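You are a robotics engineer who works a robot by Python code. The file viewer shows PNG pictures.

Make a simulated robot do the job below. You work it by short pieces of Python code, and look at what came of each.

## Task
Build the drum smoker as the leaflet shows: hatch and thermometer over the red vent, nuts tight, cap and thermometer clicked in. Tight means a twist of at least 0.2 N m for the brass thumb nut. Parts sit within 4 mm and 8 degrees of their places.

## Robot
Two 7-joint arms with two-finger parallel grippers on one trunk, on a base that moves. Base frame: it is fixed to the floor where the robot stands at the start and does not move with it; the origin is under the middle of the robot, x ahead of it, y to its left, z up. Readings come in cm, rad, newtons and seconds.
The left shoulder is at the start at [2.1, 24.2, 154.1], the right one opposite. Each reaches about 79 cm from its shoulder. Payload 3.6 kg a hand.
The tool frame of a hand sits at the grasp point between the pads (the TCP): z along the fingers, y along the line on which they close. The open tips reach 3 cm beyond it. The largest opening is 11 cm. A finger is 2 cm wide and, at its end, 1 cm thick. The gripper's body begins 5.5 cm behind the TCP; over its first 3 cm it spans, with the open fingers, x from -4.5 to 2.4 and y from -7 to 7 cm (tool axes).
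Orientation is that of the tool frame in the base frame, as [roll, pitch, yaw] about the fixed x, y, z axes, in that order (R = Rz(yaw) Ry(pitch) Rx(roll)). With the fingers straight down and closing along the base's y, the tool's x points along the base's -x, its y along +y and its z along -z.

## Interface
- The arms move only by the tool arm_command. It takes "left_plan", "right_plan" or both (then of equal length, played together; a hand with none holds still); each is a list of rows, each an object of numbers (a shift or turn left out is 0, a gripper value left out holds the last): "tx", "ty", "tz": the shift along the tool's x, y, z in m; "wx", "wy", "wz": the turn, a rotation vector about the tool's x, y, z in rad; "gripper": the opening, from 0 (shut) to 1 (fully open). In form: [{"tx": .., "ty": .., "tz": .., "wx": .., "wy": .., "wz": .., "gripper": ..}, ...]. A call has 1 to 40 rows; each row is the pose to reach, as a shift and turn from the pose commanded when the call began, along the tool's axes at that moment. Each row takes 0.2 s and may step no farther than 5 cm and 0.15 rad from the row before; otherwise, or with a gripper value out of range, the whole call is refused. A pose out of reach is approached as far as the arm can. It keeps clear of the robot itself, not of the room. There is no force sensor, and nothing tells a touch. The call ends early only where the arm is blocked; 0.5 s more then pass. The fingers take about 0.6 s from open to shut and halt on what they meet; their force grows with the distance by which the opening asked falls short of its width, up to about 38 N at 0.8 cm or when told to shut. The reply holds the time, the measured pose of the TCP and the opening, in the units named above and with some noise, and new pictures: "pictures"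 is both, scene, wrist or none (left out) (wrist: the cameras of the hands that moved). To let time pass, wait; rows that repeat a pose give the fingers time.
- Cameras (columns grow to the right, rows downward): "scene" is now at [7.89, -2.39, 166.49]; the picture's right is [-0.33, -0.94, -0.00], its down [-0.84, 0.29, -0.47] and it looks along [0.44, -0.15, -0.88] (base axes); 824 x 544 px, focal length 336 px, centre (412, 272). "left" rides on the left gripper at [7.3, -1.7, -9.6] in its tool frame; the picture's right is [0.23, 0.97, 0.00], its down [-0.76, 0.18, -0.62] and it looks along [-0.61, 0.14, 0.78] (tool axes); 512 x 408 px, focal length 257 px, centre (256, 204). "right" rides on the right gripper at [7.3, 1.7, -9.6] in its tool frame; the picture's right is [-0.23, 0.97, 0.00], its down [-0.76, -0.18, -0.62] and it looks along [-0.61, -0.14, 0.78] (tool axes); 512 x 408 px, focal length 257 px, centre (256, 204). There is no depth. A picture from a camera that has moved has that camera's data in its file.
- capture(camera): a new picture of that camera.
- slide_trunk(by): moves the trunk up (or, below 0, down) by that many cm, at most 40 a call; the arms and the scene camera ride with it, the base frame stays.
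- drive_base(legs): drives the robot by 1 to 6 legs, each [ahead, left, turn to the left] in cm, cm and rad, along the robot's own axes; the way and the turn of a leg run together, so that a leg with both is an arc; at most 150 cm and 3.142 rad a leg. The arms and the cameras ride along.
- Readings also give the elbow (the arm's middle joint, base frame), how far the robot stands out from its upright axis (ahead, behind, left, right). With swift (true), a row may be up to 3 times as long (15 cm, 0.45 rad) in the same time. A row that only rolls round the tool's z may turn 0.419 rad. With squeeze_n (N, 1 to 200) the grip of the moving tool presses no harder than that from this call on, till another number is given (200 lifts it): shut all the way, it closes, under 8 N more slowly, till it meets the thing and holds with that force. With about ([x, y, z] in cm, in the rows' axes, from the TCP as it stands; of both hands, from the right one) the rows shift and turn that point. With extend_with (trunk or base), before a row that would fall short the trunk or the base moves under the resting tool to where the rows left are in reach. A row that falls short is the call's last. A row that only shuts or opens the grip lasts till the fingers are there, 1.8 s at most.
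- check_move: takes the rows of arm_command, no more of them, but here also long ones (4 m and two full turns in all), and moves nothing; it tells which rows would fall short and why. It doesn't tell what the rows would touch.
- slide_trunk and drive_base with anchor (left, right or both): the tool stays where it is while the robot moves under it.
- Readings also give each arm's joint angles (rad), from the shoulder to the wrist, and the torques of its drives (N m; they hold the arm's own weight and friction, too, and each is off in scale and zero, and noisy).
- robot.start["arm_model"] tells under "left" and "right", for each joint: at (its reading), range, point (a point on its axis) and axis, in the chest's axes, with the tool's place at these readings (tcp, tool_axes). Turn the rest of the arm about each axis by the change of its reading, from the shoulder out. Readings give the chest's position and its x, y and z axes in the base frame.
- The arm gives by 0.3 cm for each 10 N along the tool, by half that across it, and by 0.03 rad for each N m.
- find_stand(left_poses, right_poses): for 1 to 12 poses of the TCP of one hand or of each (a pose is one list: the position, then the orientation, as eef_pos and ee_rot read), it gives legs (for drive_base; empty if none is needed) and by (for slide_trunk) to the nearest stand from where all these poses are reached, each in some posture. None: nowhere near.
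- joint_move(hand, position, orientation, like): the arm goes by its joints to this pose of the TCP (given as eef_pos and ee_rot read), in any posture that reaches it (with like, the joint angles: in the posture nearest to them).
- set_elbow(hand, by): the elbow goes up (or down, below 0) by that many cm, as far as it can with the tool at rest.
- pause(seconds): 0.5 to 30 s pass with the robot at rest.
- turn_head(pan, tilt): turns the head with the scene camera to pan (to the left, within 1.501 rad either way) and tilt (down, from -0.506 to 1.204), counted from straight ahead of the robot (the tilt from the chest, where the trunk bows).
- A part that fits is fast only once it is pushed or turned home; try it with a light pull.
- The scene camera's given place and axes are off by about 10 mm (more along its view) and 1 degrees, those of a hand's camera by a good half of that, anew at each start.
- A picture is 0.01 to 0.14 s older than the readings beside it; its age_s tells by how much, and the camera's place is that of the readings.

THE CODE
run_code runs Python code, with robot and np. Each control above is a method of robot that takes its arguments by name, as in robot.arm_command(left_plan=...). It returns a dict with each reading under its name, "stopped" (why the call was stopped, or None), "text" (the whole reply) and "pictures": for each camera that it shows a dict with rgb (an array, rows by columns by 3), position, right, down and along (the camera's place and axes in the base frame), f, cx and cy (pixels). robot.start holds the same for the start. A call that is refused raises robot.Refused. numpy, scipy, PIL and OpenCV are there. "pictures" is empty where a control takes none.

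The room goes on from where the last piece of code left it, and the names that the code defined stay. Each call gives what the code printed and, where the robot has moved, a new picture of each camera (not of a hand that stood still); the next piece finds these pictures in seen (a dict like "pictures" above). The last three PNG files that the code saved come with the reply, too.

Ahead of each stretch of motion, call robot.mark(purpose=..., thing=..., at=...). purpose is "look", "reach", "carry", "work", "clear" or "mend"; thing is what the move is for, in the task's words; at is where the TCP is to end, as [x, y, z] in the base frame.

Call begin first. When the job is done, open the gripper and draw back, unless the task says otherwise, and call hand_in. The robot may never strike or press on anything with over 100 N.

Request:
begin()

```text
The code runs in /workdir/runs/start0.
time: 0.0
left_eef_pos: [34.63, -3.95, 111.9]
left_ee_rot: [-3.141, -0.002, -3.141]
left_finger_gap: 11.01
left_joint angles: [0.398, -0.14, -0.829, 1.452, 1.04, -2.292, 1.705]
left_joint torques: [9.3, -5.71, 1.42, 6.77, 0.02, 0.05, 0.03]
left_elbow: [15.63, 17.71, 126.91]
right_eef_pos: [16.68, -67.64, 121.79]
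right_ee_rot: [3.14, 0.001, -3.14]
right_finger_gap: 10.99
right_joint angles: [0.609, 0.442, 1.433, 1.508, 1.515, 2.566, 0.431]
right_joint torques: [6.35, 10.44, -3.42, 5.16, 0.04, -0.08, -0.06]
right_elbow: [17.68, -39.98, 132.19]
trunk travel left (down, up): [-65.5, 10.9]
robot x, y, heading: [-0.02, -0.39, -0.001]
stands out: [40.0, 28.4, 30.2, 74.7]
chest position: [0.09, -0.08, 154.11]
chest axes: [[1.0, 0.0, -0.003], [0.0, 1.0, 0.0003], [0.003, -0.0003, 1.0]]
head pan, tilt: [-0.335, 1.086]
at 0 s; pictures: scene, right, left
```

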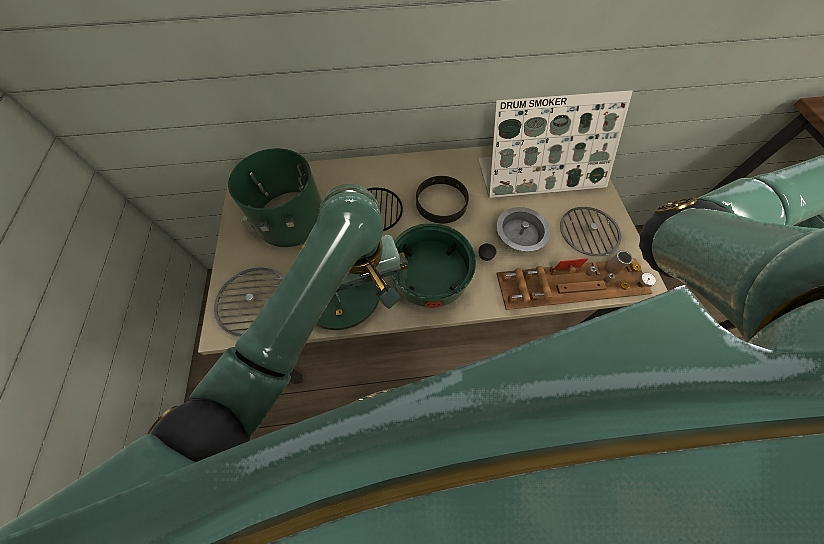

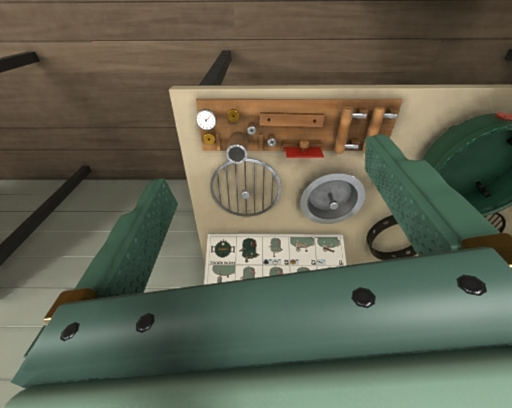

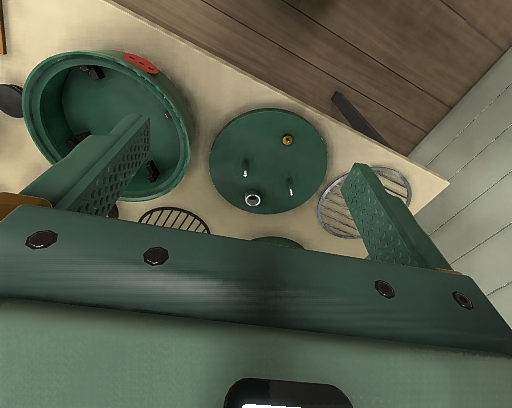

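```python
from PIL import Image
import cv2, os
print(os.getcwd())
print(robot.start.keys())
for k,v in robot.start['pictures'].items():
    print(k,{a:(b if a!='rgb' else b.shape) for a,b in v.items()})
print(robot.start['arm_model'])
def crop(p,x0,y0,x1,y1,s,name):
    im=p['rgb'] if isinstance(p,dict) else p
    c=Image.fromarray(np.asarray(im,dtype=np.uint8)).crop((x0,y0,x1,y1)).resize((int((x1-x0)*s),int((y1-y0)*s)),Image.LANCZOS)
    c.save(name)
S=robot.start['pictures']['scene']
crop(S,475,80,645,210,7,'a.png')
crop(S,190,130,480,360,4,'b.png')
crop(S,460,190,690,330,5,'c.png')
```

```text
/workdir/runs/start0
dict_keys(['stopped', 'text', 'time', 'left_eef_pos', 'left_ee_rot', 'left_finger_gap', 'left_joint angles', 'left_joint torques', 'left_elbow', 'right_eef_pos', 'right_ee_rot', 'right_finger_gap', 'right_joint angles', 'right_joint torques', 'right_elbow', 'trunk travel left (down, up)', 'robot x, y, heading', 'stands out', 'chest position', 'chest axes', 'head pan, tilt', 'pictures', 'arm_model'])
scene {'position': array([  7.89,  -2.39, 166.49]), 'right': array([-3.295e-01, -9.442e-01, -2.000e-04]), 'down': array([-0.8353,  0.2916, -0.4661]), 'along': array([ 0.4401, -0.1534, -0.8847]), 'f': 335.9, 'cx': 412.0, 'cy': 272.0, 'age_s': 0.1, 'rgb': (544, 824, 3)}
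right {'position': array([  9.3 , -66.11, 131.25]), 'right': array([ 2.269e-01,  9.739e-01, -9.000e-04]), 'down': array([ 0.7616, -0.1768,  0.6234]), 'along': array([ 0.607 , -0.1421, -0.7819]), 'f': 257.3, 'cx': 256.0, 'cy': 204.0, 'age_s': 0.097, 'rgb': (408, 512, 3)}
left {'position': array([ 27.56,  -5.65, 121.57]), 'right': array([-2.272e-01,  9.738e-01,  2.000e-04]), 'down': array([0.7619, 0.1777, 0.6229]), 'along': array([ 0.6065,  0.1416, -0.7823]), 'f': 257.3, 'cx': 256.0, 'cy': 204.0, 'age_s': 0.083, 'rgb': (408, 512, 3)}
{'left': {'at': [0.39776, -0.1398, -0.82903, 1.45246, 1.03952, -2.29127, 1.70571], 'range': [[-1.15192, 2.96706], [-0.40143, 2.56563], [-2.56563, 2.56563], [0.03491, 2.51327], [-2.86234, 2.86234], [-2.86234, 2.86234], [-3.00197, 3.00197]], 'point': [[1.96, 17.41, 0.02], [1.96, 24.21, 0.02], [5.55, 22.9, -8.52], [15.64, 17.73, -27.42], [22.3, 10.74, -27.91], [34.52, -3.78, -23.08], [34.54, -3.78, -28.58]], 'axis': [[0.0, -1.0, 0.0003], [0.9218, 0.0001, 0.3877], [-0.3839, 0.1397, 0.9128], [-0.7161, -0.669, -0.1988], [-0.6241, 0.7414, -0.2466], [-0.8596, 0.1165, 0.4976], [-0.003, 0.0003, 1.0]], 'slides': [False, False, False, False, False, False, False], 'tcp': [34.58, -3.78, -42.08], 'tool_axes': [[-1.0, -0.0001, -0.003], [-0.0001, 1.0, -0.0003], [0.003, -0.0003, -1.0]]}, 'right': {'at': [0.60895, 0.44087, 1.43309, 1.50762, 1.51425, 2.56511, 0.43145], 'range': [[-1.15192, 2.96706], [-0.40143, 2.56563], [-2.56563, 2.56563], [0.03491, 2.51327], [-2.86234, 2.86234], [-2.86234, 2.86234], [-3.00197, 3.00197]], 'point': [[1.96, -17.33, 0.03], [1.96, -24.13, 0.03], [6.8, -28.13, -6.91], [17.73, -40.06, -21.86], [18.37, -49.63, -20.62], [16.48, -67.66, -13.22], [16.5, -67.66, -18.72]], 'axis': [[0.0, -1.0, 0.0003], [-0.8201, -0.0002, -0.5722], [0.5175,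 -0.4269, -0.7416], [-0.8459, -0.1243, -0.5187], [-0.0964, -0.9208, 0.3778], [0.364, -0.7862, -0.4994], [0.0028, 0.0004, -1.0]], 'slides': [False, False, False, False, False, False, False], 'tcp': [16.54, -67.65, -32.22], 'tool_axes': [[-1.0, -0.0006, -0.0028], [-0.0006, 1.0, 0.0004], [0.0028, 0.0004, -1.0]]}}
at 0 s; pictures: a.png, b.png, c.png
```

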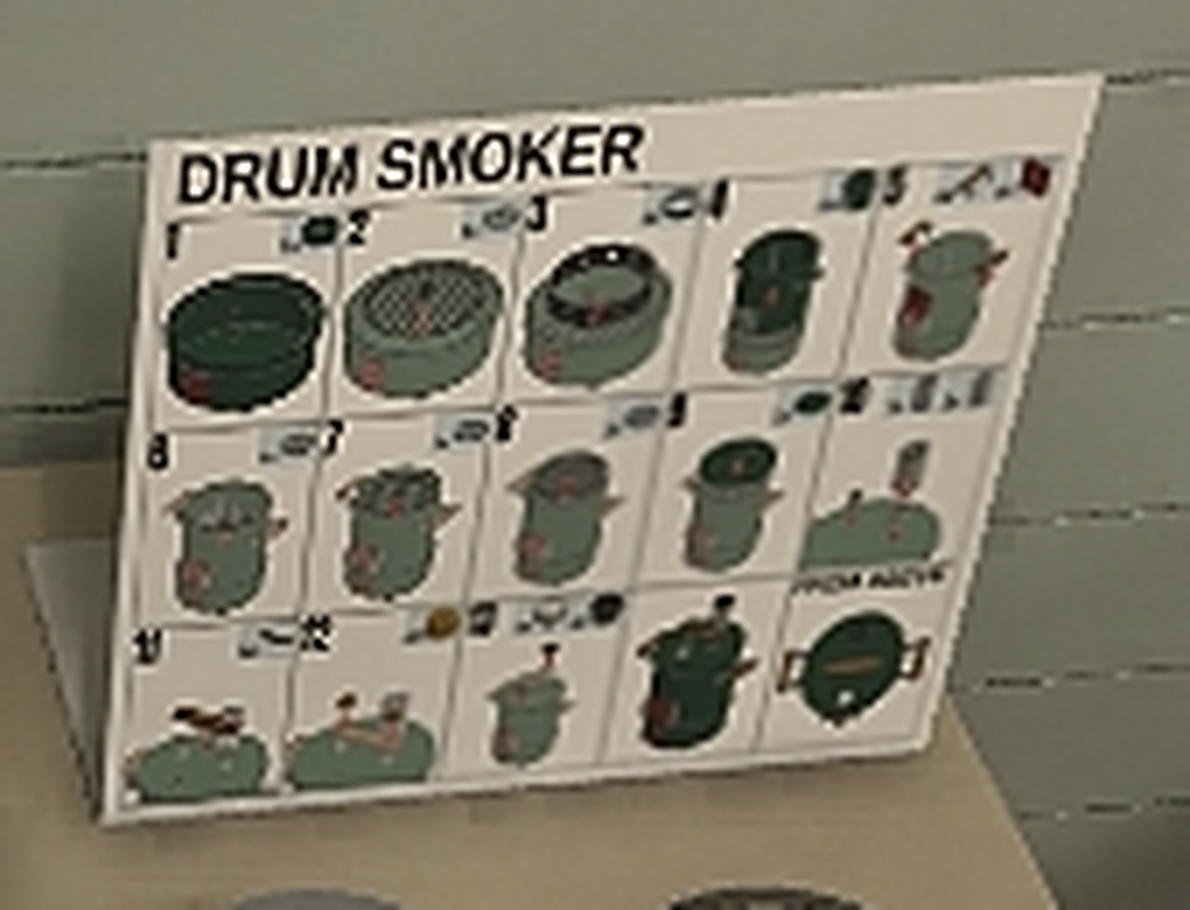

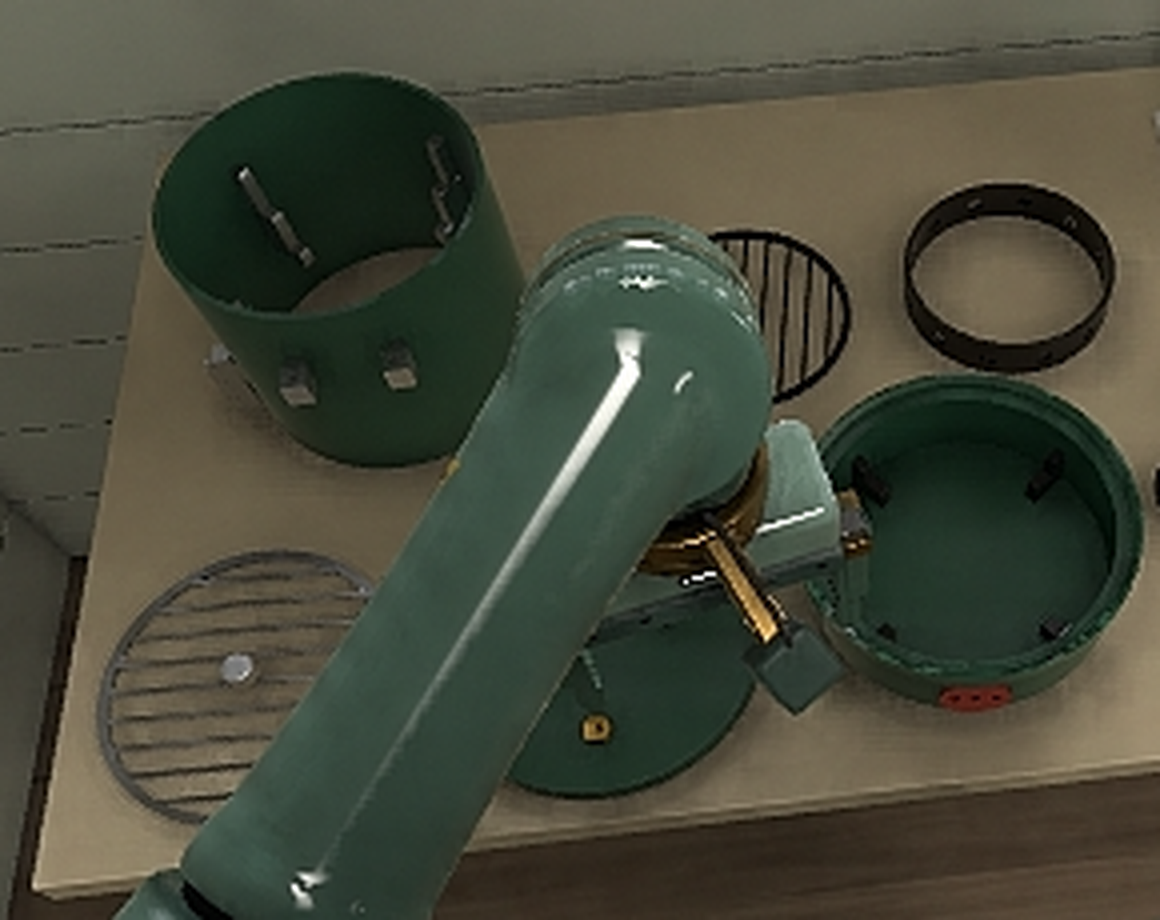

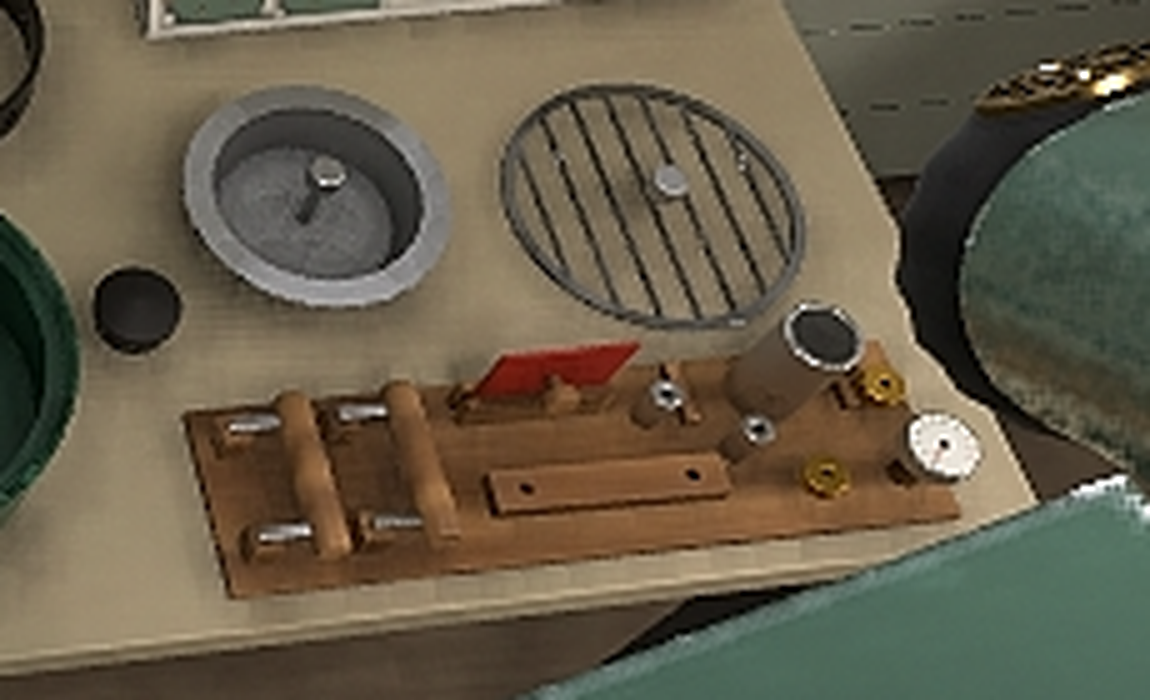

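```python
P0=robot.start['pictures']
crop(P0['right'],160,75,420,290,5,'a.png')
crop(P0['left'],0,30,460,260,3,'b.png')
def ray(p,u,v):
    d=np.array(p['along'])+np.array(p['right'])*(u-p['cx'])/p['f']+np.array(p['down'])*(v-p['cy'])/p['f']
    return np.array(p['position'],float),d/np.linalg.norm(d)
def onz(p,u,v,z):
    o,d=ray(p,u,v); return o+d*(z-o[2])/d[2]
def proj(p,X):
    X=np.asarray(X,float); d=X-np.array(p['position'])
    z=d@np.array(p['along'])
    return np.stack([p['cx']+p['f']*(d@np.array(p['right']))/z,p['cy']+p['f']*(d@np.array(p['down']))/z],-1)
def tri(*obs):
    A=np.zeros((3,3));b=np.zeros(3)
    for p,u,v in obs:
        o,d=ray(p,u,v);M=np.eye(3)-np.outer(d,d);A+=M;b+=M@o
    X=np.linalg.solve(A,b)
    return X,[np.round(proj(p,X)-[u,v],1) for p,u,v in obs]
np.set_printoptions(precision=3,suppress=True)
print(tri((P0['scene'],668,290),(P0['right'],170,87)))
print(tri((P0['scene'],648.5,279),(P0['right'],206,119.5)))
print(tri((P0['scene'],594,226),(P0['right'],245,195)))
print(tri((P0['scene'],198,352),(P0['left'],450,182)))
print(tri((P0['scene'],339,312),(P0['left'],287,140)))
print(tri((P0['scene'],433.5,304),(P0['left'],141,63)))
print(tri((P0['scene'],506,309),(P0['right'],402,99)))
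```

```text
(array([ 20.279, -85.726,  77.711]), [array([3. , 5.4]), array([2.9, 9. ])])
(array([ 25.814, -80.271,  80.497]), [array([0.4, 1.4]), array([0.3, 2.1])])
(array([ 47.981, -78.18 ,  77.697]), [array([-0.2,  1.8]), array([-0.2,  2.1])])
(array([50.934, 47.562, 70.158]), [array([0.5, 1.8]), array([-0.8,  2.2])])
(array([49.851,  6.44 , 69.402]), [array([0.8, 1.7]), array([-0.2,  2.6])])
(array([ 37.128, -18.373,  85.649]), [array([-0.3,  1.3]), array([-1.8,  2. ])])
(array([ 32.605, -39.961,  75.081]), [array([0.2, 0.9]), array([-0.2,  1.4])])
at 0 s; pictures: a.png, b.png
```

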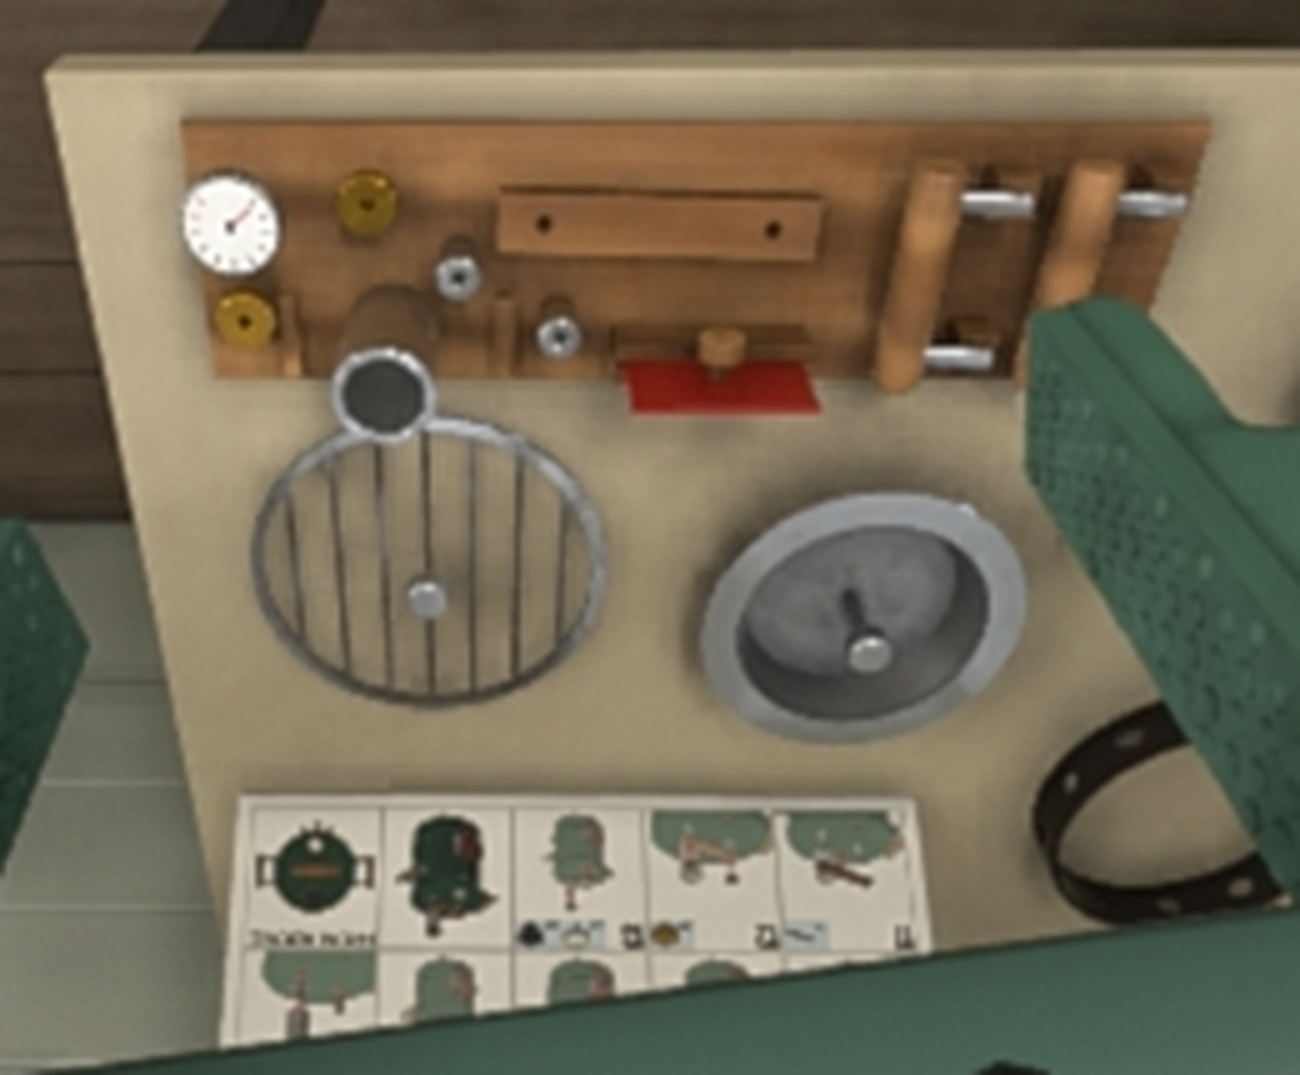

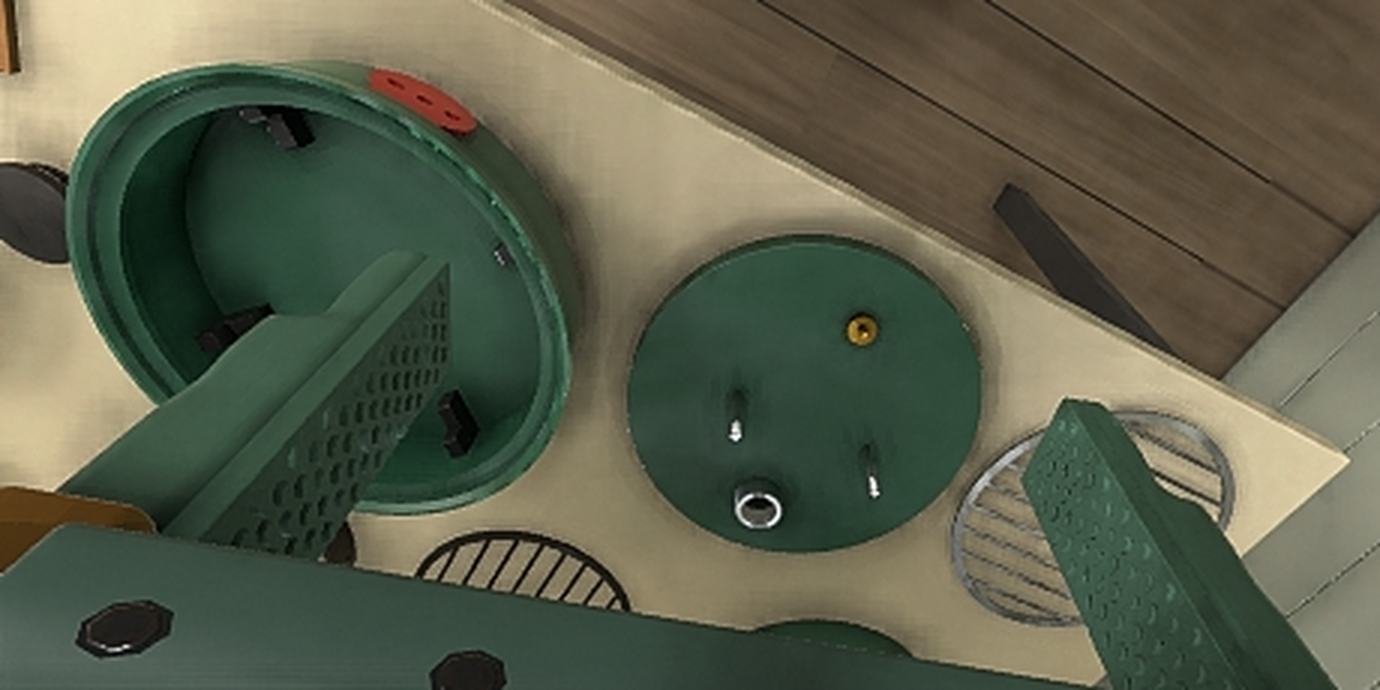

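```python
S=P0['scene']
for n,(u,v,z) in dict(FL=(198,352,72),FR=(668,290,72),BL=(230,166,72),BR=(480,147,72),bowl=(434,262,82),ring=(442,196,76),cg=(377,209,73),drumtop=(270,178,93),lid=(345,295,73),g1=(250,301,73),g2=(590,231,73),pan=(523,229,77),cap=(487,251,74),leafBL=(490,197,72),leafBR=(607,187,72)).items():
    print(n,onz(S,u,v,z))
print(tri((P0['scene'],607,187),(P0['right'],208,234)))
print(tri((P0['scene'],490,197),(P0['right'],343,235)))
print(tri((P0['scene'],525.5,225),(P0['right'],333.5,205.5)))
print(tri((P0['scene'],624.5,258),(P0['right'],237,154)))
print(robot.start['text'])
import inspect
print([m for m in dir(robot) if not m.startswith('_')])
```

```text
FL [50.702 46.734 72.   ]
FR [ 22.868 -91.433  72.   ]
BL [120.922  31.713  72.   ]
BR [ 98.787 -62.576  72.   ]
bowl [ 50.908 -24.115  82.   ]
ring [ 77.525 -37.657  76.   ]
cg [ 81.895 -15.255  73.   ]
drumtop [87.126 13.606 93.   ]
lid [53.65  3.21 73.  ]
g1 [61.153 30.681 73.   ]
g2 [ 49.383 -80.232  73.   ]
pan [ 55.411 -56.918  77.   ]
cap [ 53.157 -43.733  74.   ]
leafBL [ 74.471 -55.375  72.   ]
leafBR [ 64.592 -97.922  72.   ]
(array([ 61.906, -93.873,  75.194]), [array([-0.7,  2.2]), array([-0.6,  2.4])])
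(array([ 71.454, -53.094,  75.329]), [array([-0.2,  1.7]), array([-0.3,  1.9])])
(array([ 54.512, -56.294,  80.014]), [array([-0.1,  1.2]), array([-0.2,  1.4])])
(array([ 33.292, -75.819,  82.965]), [array([0.1, 1.1]), array([-0. ,  1.5])])
time: 0.0
left_eef_pos: [34.63, -3.95, 111.9]
left_ee_rot: [-3.141, -0.002, -3.141]
left_finger_gap: 11.01
left_joint angles: [0.398, -0.14, -0.829, 1.452, 1.04, -2.292, 1.705]
left_joint torques: [9.3, -5.71, 1.42, 6.77, 0.02, 0.05, 0.03]
left_elbow: [15.63, 17.71, 126.91]
right_eef_pos: [16.68, -67.64, 121.79]
right_ee_rot: [3.14, 0.001, -3.14]
right_finger_gap: 10.99
right_joint angles: [0.609, 0.442, 1.433, 1.508, 1.515, 2.566, 0.431]
right_joint torques: [6.35, 10.44, -3.42, 5.16, 0.04, -0.08, -0.06]
right_elbow: [17.68, -39.98, 132.19]
trunk travel left (down, up): [-65.5, 10.9]
robot x, y, heading: [-0.02, -0.39, -0.001]
stands out: [40.0, 28.4, 30.2, 74.7]
chest position: [0.09, -0.08, 154.11]
chest axes: [[1.0, 0.0, -0.003], [0.0, 1.0, 0.0003], [0.003, -0.0003, 1.0]]
head pan, tilt: [-0.335, 1.086]
['Refused', 'start']
at 0 s; pictures: none, as the robot has not moved
```

```python
pi=np.pi
def D(x,y,z,yaw=-0.2): return [x,y,z,pi,0,pi+yaw]
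def fs(**k):
    try:
        r=robot.find_stand(**k); print({a:b for a,b in r.items() if a in('text',)})
    except Exception as e: print('ERR',e)
fs(left_poses=[D(80,-15,78),D(50,-24,82),D(50,-24,100)])
fs(right_poses=[D(77,-37,77),D(50,-24,84),D(50,-24,100)])
fs(left_poses=[D(80,-15,78),D(50,-24,82),D(50,-24,100)],right_poses=[D(77,-37,77),D(50,-24,84),D(50,-24,100)])
fs(left_poses=[D(80,-15,78),D(50,-24,82),D(76,15,92),D(50,-14,110)],right_poses=[D(77,-37,77),D(50,-24,84),D(50,-24,100)])
fs(left_poses=[D(53,3,78),D(61,30,78),D(50,-24,115)],right_poses=[D(49,-80,78),D(28,-80,80),D(50,-24,115)])
```

```text
{'text': 'legs: [[15.0, -7.5, 0.0], [0.0, 0.0, -0.524]]\nby: -50.0'}
{'text': 'legs: [[15.0, -15.0, 0.0]]\nby: -50.0'}
{'text': 'legs: [[15.0, -30.0, 0.0]]\nby: -50.0'}
{'text': 'legs: [[30.0, 0.0, 0.0], [0.0, 0.0, -0.524]]\nby: -40.0'}
{'text': 'legs: [[22.5, -15.0, 0.0]]\nby: -40.0'}
at 0 s; pictures: scene
```

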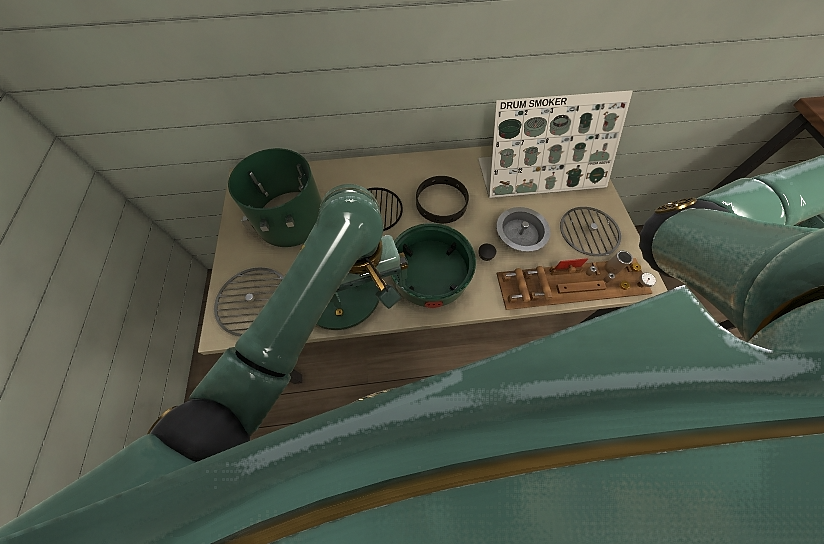

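```python
for z in (72,74,76):
    a=onz(P0['right'],170,89.5,z);b=onz(P0['right'],419,88.5,z);c=onz(P0['left'],158,30,z);d=onz(P0['left'],449,183,z)
    print(z,a,b,c,d,np.arctan2(-(b-a)[0],(b-a)[1]),np.arctan2(-(d-c)[0],(d-c)[1]),np.arctan2(-(d-a)[0],(d-a)[1]))
im=P0['left']['rgb'].astype(float)
Image.fromarray(np.clip(im*2,0,255).astype(np.uint8)).crop((200,0,512,200)).resize((1248,800)).save('a.png')
r=robot.check_move(right_plan=[dict(tx=-0.3,tz=0.1)])
print(r['text'])
r=robot.check_move(left_plan=[dict(tx=-0.45,tz=0.34)])
print(r['text'])
```

```text
72 [ 20.056 -87.87   72.   ] [ 32.104 -35.198  72.   ] [ 34.882 -20.043  72.   ] [49.81  45.381 72.   ] -0.22487649703610893 -0.2243251234368461 -0.21968945419784533
74 [ 19.693 -87.136  74.   ] [ 31.335 -36.241  74.   ] [ 34.587 -19.462  74.   ] [48.912 43.322 74.   ] -0.22487649703610904 -0.22432512343684594 -0.2203399845794746
76 [ 19.33  -86.401  76.   ] [ 30.565 -37.285  76.   ] [ 34.292 -18.881  76.   ] [48.014 41.263 76.   ] -0.22487649703610893 -0.2243251234368461 -0.22101878185344606
right hand would fall short: row 1 (row 1: the arm is stretched; short by 8.7 cm and 0.0 rad; the last pose is in reach with the trunk moved by -30.0 cm; with extend_with the robot looks for a place from which the rows are in reach)
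left hand would fall short: row 1 (row 1: the arm is stretched; short by 43.3 cm and 0.0 rad; no clear posture reaches the last pose from here; it does with the base 45.0 cm ahead and 0.0 to the left and the trunk moved by -30.0; with extend_with the robot looks for a place from which the rows are in reach)
at 0 s; pictures: scene, a.png
```

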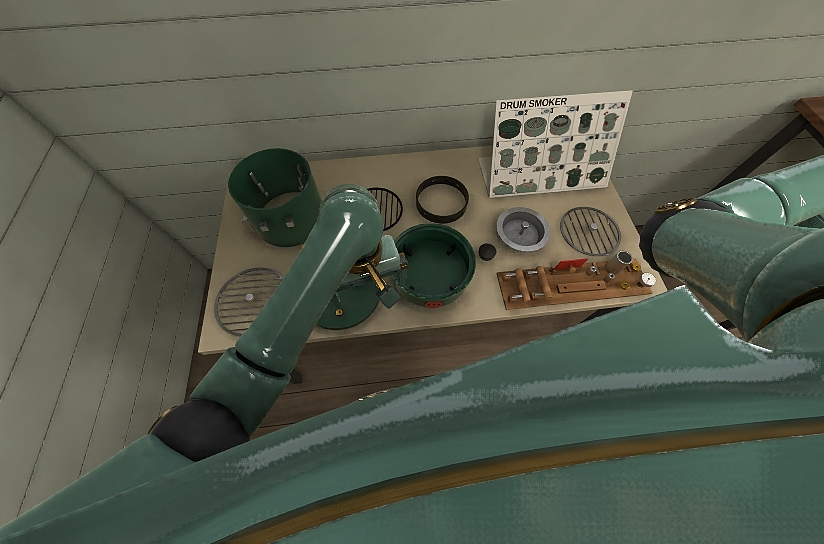

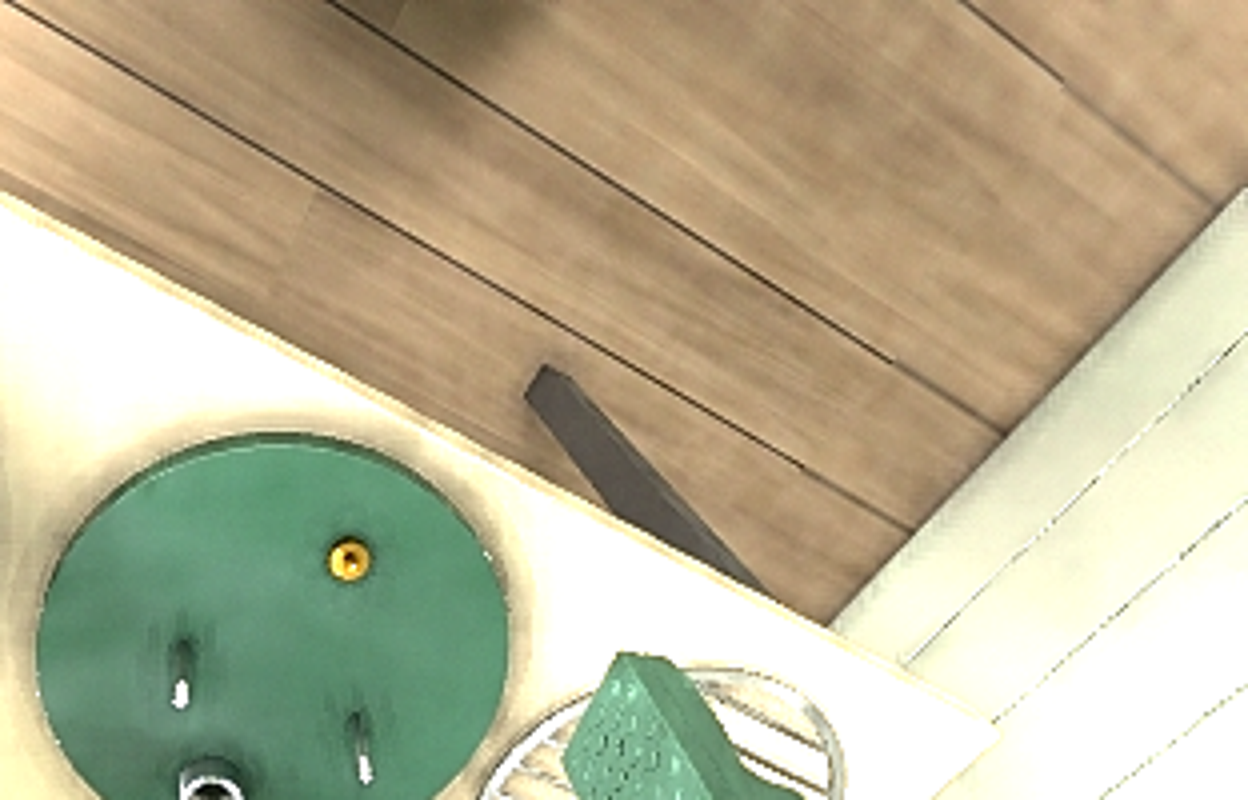

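```python
lib=r'''
import numpy as np, cv2, pickle
from PIL import Image, ImageDraw
from scipy.spatial.transform import Rotation as Rot, Slerp
from scipy.optimize import least_squares
pi=np.pi
H0=-0.222
def Rz(a): return Rot.from_rotvec([0,0,a]).as_matrix()
def Ry(a): return Rot.from_rotvec([0,a,0]).as_matrix()
def Rx(a): return Rot.from_rotvec([a,0,0]).as_matrix()
def RV(v): return Rot.from_rotvec(v).as_matrix()
def rv(R): return Rot.from_matrix(R).as_rotvec()
BW=Rz(H0)          # W -> base
A=lambda *a: np.array(a,float)
R0=np.diag([-1.,1,-1])
rad=np.radians; deg=np.degrees
def TR(yaw=0,lean=0,roll=0,side=0):
    return Rz(rad(yaw))@Rx(rad(side))@Ry(-rad(lean))@R0@Rz(rad(roll))
def toB(p): return BW@np.asarray(p,float)
def toW(p): return BW.T@np.asarray(p,float)
def pose_of(r,h):
    return toW(r[h+'_eef_pos']), BW.T@Rot.from_euler('xyz',r[h+'_ee_rot']).as_matrix()
def poseB(p,R): return list(map(float,toB(p)))+list(map(float,Rot.from_matrix(BW@R).as_euler('xyz')))
def picW(p,cam):
    q=dict(p); q['cam']=cam
    q['R0']=BW.T@np.array([p['right'],p['down'],p['along']],float).T
    u,_,vt=np.linalg.svd(q['R0']); q['R0']=u@vt
    q['p0']=toW(p['position']); return q
CAL={'scene':np.zeros(6),'left':np.zeros(6),'right':np.zeros(6)}
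def campose(q,cal=None):
    c=(cal or CAL)[q['cam']]
    return q['p0']+q['R0']@c[:3], q['R0']@RV(c[3:])
def ray(q,u,v,cal=None):
    o,R=campose(q,cal); d=R@A((u-q['cx'])/q['f'],(v-q['cy'])/q['f'],1); return o,d/np.linalg.norm(d)
def onz(q,u,v,z):
    o,d=ray(q,u,v); return o+d*(z-o[2])/d[2]
def onplane(q,u,v,p,n):
    o,d=ray(q,u,v); return o+d*((np.asarray(p)-o)@n)/(d@n)
def proj(q,X,cal=None):
    o,R=campose(q,cal); d=(np.asarray(X,float)-o)@R
    return np.stack([q['cx']+q['f']*d[...,0]/d[...,2],q['cy']+q['f']*d[...,1]/d[...,2]],-1)
def tri(*obs):
    M0=np.zeros((3,3));b=np.zeros(3)
    for p,u,v in obs:
        o,d=ray(p,u,v);M=np.eye(3)-np.outer(d,d);M0+=M;b+=M@o
    X=np.linalg.solve(M0,b)
    return X,[np.round(proj(p,X)-[u,v],1) for p,u,v in obs]
def circ(c,r,n=72,R=None):
    t=np.linspace(0,2*pi,n+1); P=np.stack([r*np.cos(t),r*np.sin(t),0*t],1)
    if R is not None: P=P@R.T
    return P+np.asarray(c,float)
def view(q,box=None,s=3,name='a.png',lines=(),pts=(),gain=1,gamma=1,grid=0,rot=False):
    im=np.asarray(q['rgb']); H,Wd=im.shape[:2]
    if box is None: box=(0,0,Wd,H)
    x0,y0,x1,y1=[int(round(b)) for b in box]
    im=np.clip(255*(im/255.*gain)**gamma,0,255).astype(np.uint8)
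    c=Image.fromarray(im).crop((x0,y0,x1,y1)).resize((int((x1-x0)*s),int((y1-y0)*s)),Image.BICUBIC)
    d=ImageDraw.Draw(c); f=lambda uv:((uv[0]-x0)*s,(uv[1]-y0)*s)
    cols=['red','cyan','yellow','magenta','lime','orange']
    for i,L in enumerate(lines):
        uv=proj(q,L); d.line([f(a) for a in uv],fill=cols[i%6],width=1)
    for i,X in enumerate(pts):
        a=f(proj(q,X) if len(X)==3 else X); d.line([a[0]-5,a[1],a[0]+5,a[1]],fill=cols[i%6]); d.line([a[0],a[1]-5,a[0],a[1]+5],fill=cols[i%6])
    if grid:
        for u in range((x0//grid+1)*grid,x1,grid): d.line([(u-x0)*s,0,(u-x0)*s,8],fill='white'); d.text(((u-x0)*s+2,8),str(u),fill='white')
        for v in range((y0//grid+1)*grid,y1,grid): d.line([0,(v-y0)*s,8,(v-y0)*s],fill='white'); d.text((10,(v-y0)*s-5),str(v),fill='white')
    if rot: c=c.rotate(180)
    if name: c.save(name)
    return c
def tile(ims,name,cols=None):
    cols=cols or len(ims); w=max(i.width for i in ims); h=max(i.height for i in ims)
    o=Image.new('RGB',(w*cols,h*((len(ims)+cols-1)//cols)))
    for k,i in enumerate(ims): o.paste(i,(k%cols*w,k//cols*h))
    o.save(name)
CAMT={}
for h,sg in (('left',-1),('right',1)):
    Rm=np.array([[-0.2272*sg,0.9738,0],[-0.7617,-0.1777*sg,-0.623],[-0.6067,-0.1416*sg,0.7822]]).T
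    u,_,vt=np.linalg.svd(Rm); CAMT[h]=(A(7.3,1.7*sg,-9.6),u@vt)
def tool_for_cam(h,c,along,downhint):
    z=np.asarray(along,float);z/=np.linalg.norm(z); x=np.cross(downhint,z);x/=np.linalg.norm(x); y=np.cross(z,x)
    R=np.array([x,y,z]).T@CAMT[h][1].T
    return np.asarray(c,float)-R@CAMT[h][0],R
def vcam(h,p,R):
    return dict(cam=h,p0=p+R@CAMT[h][0],R0=R@CAMT[h][1],f=257.3,cx=256.,cy=204.)
'''
open('lib.py','w').write(lib); exec(lib)
ST={'r':robot.start}; CMD={}; GR={'left':1.,'right':1.}; PICS=[]
def sync(h=None):
    for k in ([h] if h else ['left','right']): CMD[k]=pose_of(ST['r'],k)
def keep(r,tag=''):
    out={}
    for c,p in r['pictures'].items():
        q=picW(p,c); q['tag']=tag; q['id']=len(PICS)
        if 'left_eef_pos' in r: q['rd']={k:v for k,v in r.items() if k not in('pictures',)}
        else: q['rd']={k:v for k,v in ST['r'].items() if k not in('pictures',)}
        PICS.append(q); out[c]=q
    return out
def snap(c,tag=''):
    r=robot.capture(camera=c)
    if 'left_eef_pos' in r: ST['r']=r
    q=keep(r,tag)[c]; return q
def show(r=None,hs=('left','right')):
    r=r or ST['r']
    print('t',r['time'],'stopped',r['stopped'])
    for h in hs:
        p,R=pose_of(r,h)
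        e=(p-CMD[h][0],deg(rv(R@CMD[h][1].T))) if h in CMD else ''
        print(h,p.round(2),'z',R[:,2].round(3),'y',R[:,1].round(3),'gap',r[h+'_finger_gap'],'err',e[0].round(2),e[1].round(2))
        print('   q',r[h+'_joint angles'],'tau',r[h+'_joint torques'],'elbow',toW(r[h+'_elbow']).round(0))
def body(r=None):
    r=r or ST['r']; x,y,hd=r['robot x, y, heading']
    print('base',toW([x,y,0])[:2],hd-H0,'chest',toW(r['chest position']),'chest z',toW(r['chest axes'][2]),'out',r['stands out'],'trunk',r['trunk travel left (down, up)'],'head',r['head pan, tilt'])
def mark(purpose,thing,at): robot.mark(purpose=purpose,thing=thing,at=[round(float(a),1) for a in toB(at)])
sync(); Q0=keep(robot.start,'start')
show(); body()
mark('reach','charcoal grate',CMD['left'][0])
r=robot.slide_trunk(by=-30,anchor='both'); ST['r']=r; show(); body(); print(r['text'])
```

```text
t 0.0 stopped None
left [ 34.65   3.77 111.9 ] z [-0.002 -0.001 -1.   ] y [-0.221  0.975 -0.001] gap 11.01 err [0. 0. 0.] [0. 0. 0.]
   q [0.398, -0.14, -0.829, 1.452, 1.04, -2.292, 1.705] tau [9.3, -5.71, 1.42, 6.77, 0.02, 0.05, 0.03] elbow [ 11.  21. 127.]
right [ 31.16 -62.31 121.79] z [ 0.001  0.002 -1.   ] y [-0.222  0.975  0.002] gap 10.99 err [0. 0. 0.] [0. 0. 0.]
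   q [0.609, 0.442, 1.433, 1.508, 1.515, 2.566, 0.431] tau [6.35, 10.44, -3.42, 5.16, 0.04, -0.08, -0.06] elbow [ 26. -35. 132.]
base [ 0.066 -0.385] 0.221 chest [  0.105  -0.058 154.11 ] chest z [0.003 0.    1.   ] out [40.0, 28.4, 30.2, 74.7] trunk [-65.5, 10.9] head [-0.335, 1.086]
t 0.6 stopped None
left [ 34.61   3.8  111.79] z [-0.002 -0.001 -1.   ] y [-0.221  0.975 -0.001] gap 11.01 err [-0.04  0.03 -0.11] [0. 0. 0.]
   q [0.4, -0.141, -0.829, 1.449, 1.038, -2.29, 1.705] tau [9.29, -5.49, 1.03, 6.94, -0.01, 0.02, -0.01] elbow [ 12.  21. 127.]
right [ 31.11 -62.42 121.71] z [-0.001  0.001 -1.   ] y [-0.222  0.975  0.002] gap 10.99 err [-0.06 -0.12 -0.08] [-0.03  0.11 -0.  ]
   q [0.611, 0.443, 1.433, 1.506, 1.511, 2.566, 0.431] tau [6.64, 11.04, -3.69, 4.95, 0.04, -0.07, 0.0] elbow [ 26. -35. 132.]
base [ 0.066 -0.385] 0.221 chest [  0.105  -0.058 154.11 ] chest z [0.003 0.    1.   ] out [40.0, 28.4, 30.2, 74.8] trunk [-65.2, 11.1] head [-0.335, 1.086]
time: 0.6
left_eef_pos: [34.6, -3.91, 111.79]
left_ee_rot: [-3.141, -0.002, -3.141]
left_finger_gap: 11.01
left_joint angles: [0.4, -0.141, -0.829, 1.449, 1.038, -2.29, 1.705]
left_joint torques: [9.29, -5.49, 1.03, 6.94, -0.01, 0.02, -0.01]
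left_elbow: [15.98, 17.85, 126.54]
left hand out of reach, approached as far as the arm can: row 1
right_eef_pos: [16.6, -67.74, 121.71]
right_ee_rot: [3.14, -0.001, -3.14]
right_finger_gap: 10.99
right_joint angles: [0.611, 0.443, 1.433, 1.506, 1.511, 2.566, 0.431]
right_joint torques: [6.64, 11.04, -3.69, 4.95, 0.04, -0.07, 0.0]
right_elbow: [17.68, -39.98, 132.19]
trunk travel left (down, up): [-65.2, 11.1]
robot x, y, heading: [-0.02, -0.39, -0.001]
stands out: [40.0, 28.4, 30.2, 74.8]
chest position: [0.09, -0.08, 154.11]
chest axes: [[1.0, 0.0, -0.003], [0.0, 1.0, 0.0003], [0.003, -0.0003, 1.0]]
head pan, tilt: [-0.335, 1.086]
at 1 s; pictures: scene
```

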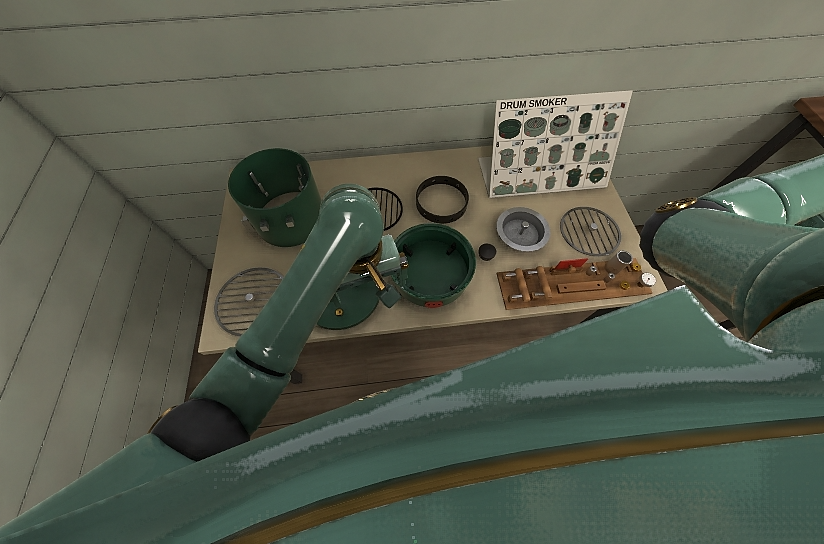

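```python
lib2=r'''
AM=robot.start['arm_model']
def fk(h,q,full=False):
    m=AM[h]; R=np.eye(3); t=np.zeros(3); pts=[]; axs=[]
    for i in range(7):
        p=np.array(m['point'][i]); a=np.array(m['axis'][i]); a=a/np.linalg.norm(a)
        pts.append(R@p+t); axs.append(R@a)
        Ri=RV(a*(q[i]-m['at'][i])); t=t+R@(p-Ri@p); R=R@Ri
    P=R@np.array(m['tcp'])+t; Rt=R@np.array(m['tool_axes']).T
    return (P,Rt,np.array(pts),np.array(axs)) if full else (P,Rt)
def chest(r=None):
    r=r or ST['r']; return toW(r['chest position']), BW.T@np.array(r['chest axes']).T
def ik(h,p,R,q0,ch=None,iters=60,elb=None):
    c,Rc=ch or chest(); p=Rc.T@(np.asarray(p,float)-c); R=Rc.T@R
    lo,hi=np.array(AM[h]['range']).T; q=np.array(q0,float)
    for it in range(iters):
        P,Rt,pts,ax=fk(h,q,True)
        e=np.r_[(p-P)/30,rv(R@Rt.T)]
        if np.linalg.norm(e)<2e-4: break
        J=np.vstack([np.cross(ax,P-pts).T/30,ax.T])
        w=np.where(((q<lo+.15)|(q>hi-.15)),0.15,1.)
        Jw=J*w; dq=w*(Jw.T@np.linalg.solve(Jw@Jw.T+1e-3*np.eye(6),e))
        n=np.abs(dq).max(); q=np.clip(q+dq*min(1,.3/n),lo+.02,hi-.02)
    P,Rt,pts,ax=fk(h,q,True)
    return q,np.linalg.norm(p-P),np.linalg.norm(rv(R@Rt.T)),c+Rc@pts[3]
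def path(start,wps,v=4.0,w=0.12,n=None,rc=6.0,ease=True):
    """smooth path through waypoints (p,R); corners rounded; returns list of (p,R) per 0.2 s row"""
    P=[np.asarray(start[0],float)]+[np.asarray(a[0],float) for a in wps]; Rs=[start[1]]+[a[1] for a in wps]
    L=[max(np.linalg.norm(P[i+1]-P[i])/v,np.linalg.norm(rv(Rs[i+1]@Rs[i].T))/w,1e-3) for i in range(len(P)-1)]
    T=np.r_[0,np.cumsum(L)]; sl=Slerp(T,Rot.from_matrix(Rs)); P=np.array(P)
    lin=lambda t: np.array([np.interp(t,T,P[:,k]) for k in range(3)])
    def pos(t):
        for i in range(1,len(T)-1):
            d0=np.linalg.norm(P[i]-P[i-1]); d1=np.linalg.norm(P[i+1]-P[i])
            a=L[i-1]*min(.5,rc/max(d0,1e-6)); b=L[i]*min(.5,rc/max(d1,1e-6))
            if rc>0 and T[i]-a<t<T[i]+b:
                u=(t-T[i]+a)/(a+b); return (1-u)**2*lin(T[i]-a)+2*u*(1-u)*P[i]+u*u*lin(T[i]+b)
        return lin(t)
    N=n or int(np.ceil(T[-1]+(1.5 if ease and T[-1]>1.2 else 0)))
    wt=np.ones(N)
    if ease and N>=4: wt[0]=.55; wt[-1]=.3; wt[-2]=.7
    ts=np.minimum(np.cumsum(wt)/wt.sum()*T[-1],T[-1])
    return [(pos(t),sl(t).as_matrix()) for t in ts]
def rows_of(h,poses,g=None):
    p0,Ra=CMD[h]; rows=[]
    for i,(p,R) in enumerate(poses):
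        t=Ra.T@(p-p0)/100; w=rv(Ra.T@R)
        row=dict(tx=float(t[0]),ty=float(t[1]),tz=float(t[2]),wx=float(w[0]),wy=float(w[1]),wz=float(w[2]))
        if g is not None:
            gi=g[min(i,len(g)-1)] if hasattr(g,'__len__') else g
            if gi is not None: row['gripper']=float(gi)
        rows.append(row)
    return rows
def plan(L=None,R=None,**k):
    ps={}
    for h,w in (('left',L),('right',R)):
        if w is not None: ps[h]=path(CMD[h],w,**k)
    n=max(len(p) for p in ps.values())
    for h,w in (('left',L),('right',R)):
        if w is not None and len(ps[h])<n: ps[h]=path(CMD[h],w,**{**k,'n':n})
    return ps
def check(ps):
    r=robot.check_move(**{h+'_plan':rows_of(h,p) for h,p in ps.items()}); return r['text']
def run(ps,g={},quiet=False,**kw):
    r=robot.arm_command(**{h+'_plan':rows_of(h,p,g.get(h)) for h,p in ps.items()},**kw); ST['r']=r
    odd=[l for l in r['text'].split('\n') if any(w in l for w in('reach','short','block','stop','back','moved'))]
    for h,p in ps.items(): CMD[h]=(p[-1][0].copy(),p[-1][1].copy())
    if not quiet or odd or r['stopped']: show(r,list(ps))
    if odd or r['stopped']:
        print('!!',odd,r['stopped']); ST['bad']=True
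        for h in ps: sync(h)
    else: ST['bad']=False
    return r
def go(L=None,R=None,gl=None,gr=None,chk=True,kw={},quiet=False,**k):
    ps=plan(L,R,**k)
    if chk:
        t=check(ps)
        if 'short' in t: raise RuntimeError(t)
    return run(ps,{'left':gl,'right':gr},quiet=quiet,**kw)
def meas(h): return pose_of(ST['r'],h)
def sim(h,poses,q0=None,ch=None):
    q=q0 if q0 is not None else ST['r'][h+'_joint angles']; worst=0
    for p,R in poses:
        q,ep,er,el=ik(h,p,R,q,ch); worst=max(worst,ep,er*30)
    return q,worst,el
'''
open('lib2.py','w').write(lib2); exec(lib2)
sync()
for h in('left','right'):
    c,Rc=chest(); P,Rt=fk(h,ST['r'][h+'_joint angles']); print(c+Rc@P,meas(h)[0])
# probe the reach for different trunk heights through find_stand
for x in (55,58,61,64,67,70):
  for z in (78,90):
    r=robot.find_stand(left_poses=[[x,24,z,pi,0,pi]]); print(x,z,r['text'].replace('\n',' '))
```

```text
[ 34.626   3.857 111.932] [ 34.612   3.804 111.79 ]
[ 31.042 -62.468 121.89 ] [ 31.108 -62.423 121.71 ]
55 78 legs: [] by: -50.0
55 90 legs: [] by: -40.0
58 78 legs: [] by: -50.0
58 90 legs: [[7.5, 0.0, 0.0]] by: -30.0
61 78 legs: [] by: -50.0
61 90 legs: [] by: -50.0
64 78 legs: [] by: -60.0
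64 90 legs: [[7.5, 0.0, 0.0]] by: -40.0
67 78 legs: [[7.5, 0.0, 0.0]] by: -50.0
67 90 legs: [[22.5, 0.0, 0.0]] by: -20.0
70 78 legs: [[7.5, 0.0, 0.0]] by: -60.0
70 90 legs: [[15.0, 0.0, 0.0]] by: -40.0
at 1 s; pictures: scene
```

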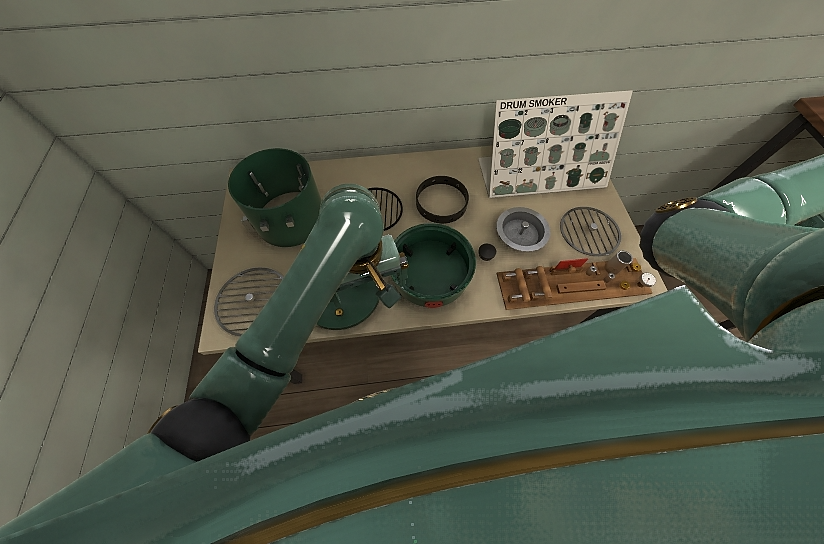

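```python
mark('look','leaflet',CMD['right'][0]-A(0,0,25))
r=robot.slide_trunk(by=-25); ST['r']=r; sync(); show(); body()
al=A(np.sin(rad(84)),0,-np.cos(rad(84)))
pL,RL=tool_for_cam('right',A(58,-57,98),al,A(0,0,1)); print(pL,RL)
print(check(plan(R=[(pL,RL)])))
print(check(plan(R=[(pL-A(8,-10,0),RL)])))
pB,RB=tool_for_cam('left',A(32,45,106),A(-0.35,-0.75,-0.55),A(0,0,1)); print(pB,RB)
print(check(plan(L=[(pB,RB)])), sim('left',plan(L=[(pB,RB)])['left']))
```

```text
t 4.2 stopped None
left [34.64  3.93 87.01] z [-0.002 -0.001 -1.   ] y [-0.221  0.975 -0.001] gap 11.01 err [0. 0. 0.] [0. 0. 0.]
   q [0.424, -0.112, -0.873, 1.553, 1.094, -2.367, 1.808] tau [8.03, -5.08, 1.08, 6.22, 0.03, 0.11, -0.03] elbow [ 13.  22. 100.]
right [ 31.09 -62.46  96.85] z [ 0.001  0.002 -1.   ] y [-0.222  0.975  0.002] gap 10.99 err [0. 0. 0.] [0. 0. 0.]
   q [0.935, 0.45, 1.634, 1.552, 1.408, 2.255, 0.382] tau [6.55, 8.23, -5.57, 3.62, 0.1, -0.06, 0.02] elbow [ 33. -34. 111.]
base [ 0.066 -0.385] 0.221 chest [  2.545   0.533 128.87 ] chest z [0.07  0.016 0.997] out [40.1, 28.4, 30.0, 74.7] trunk [-40.2, 36.1] head [-0.335, 1.086]
[ 70.1   -56.997  96.609] [[-0.683 -0.159  0.713]
 [-0.227  0.974  0.   ]
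 [-0.694 -0.162 -0.701]]
right hand would fall short: row 12 (row 12: the arm is stretched; short by 1.2 cm and 0.017 rad; the last pose is in reach with the trunk moved by -15.0 cm; with extend_with the robot looks for a place from which the rows are in reach)
every row is in reach
[27.735 35.869 99.161] [[ 0.598  0.791 -0.13 ]
 [ 0.744 -0.608 -0.278]
 [-0.299  0.07  -0.952]]
every row is in reach (array([ 0.385,  0.814, -0.309,  2.014,  2.281, -2.534, -0.762]), np.float64(0.0004736060936069415), array([  3.473,  48.195, 108.621]))
at 4 s; pictures: scene, right, left
```

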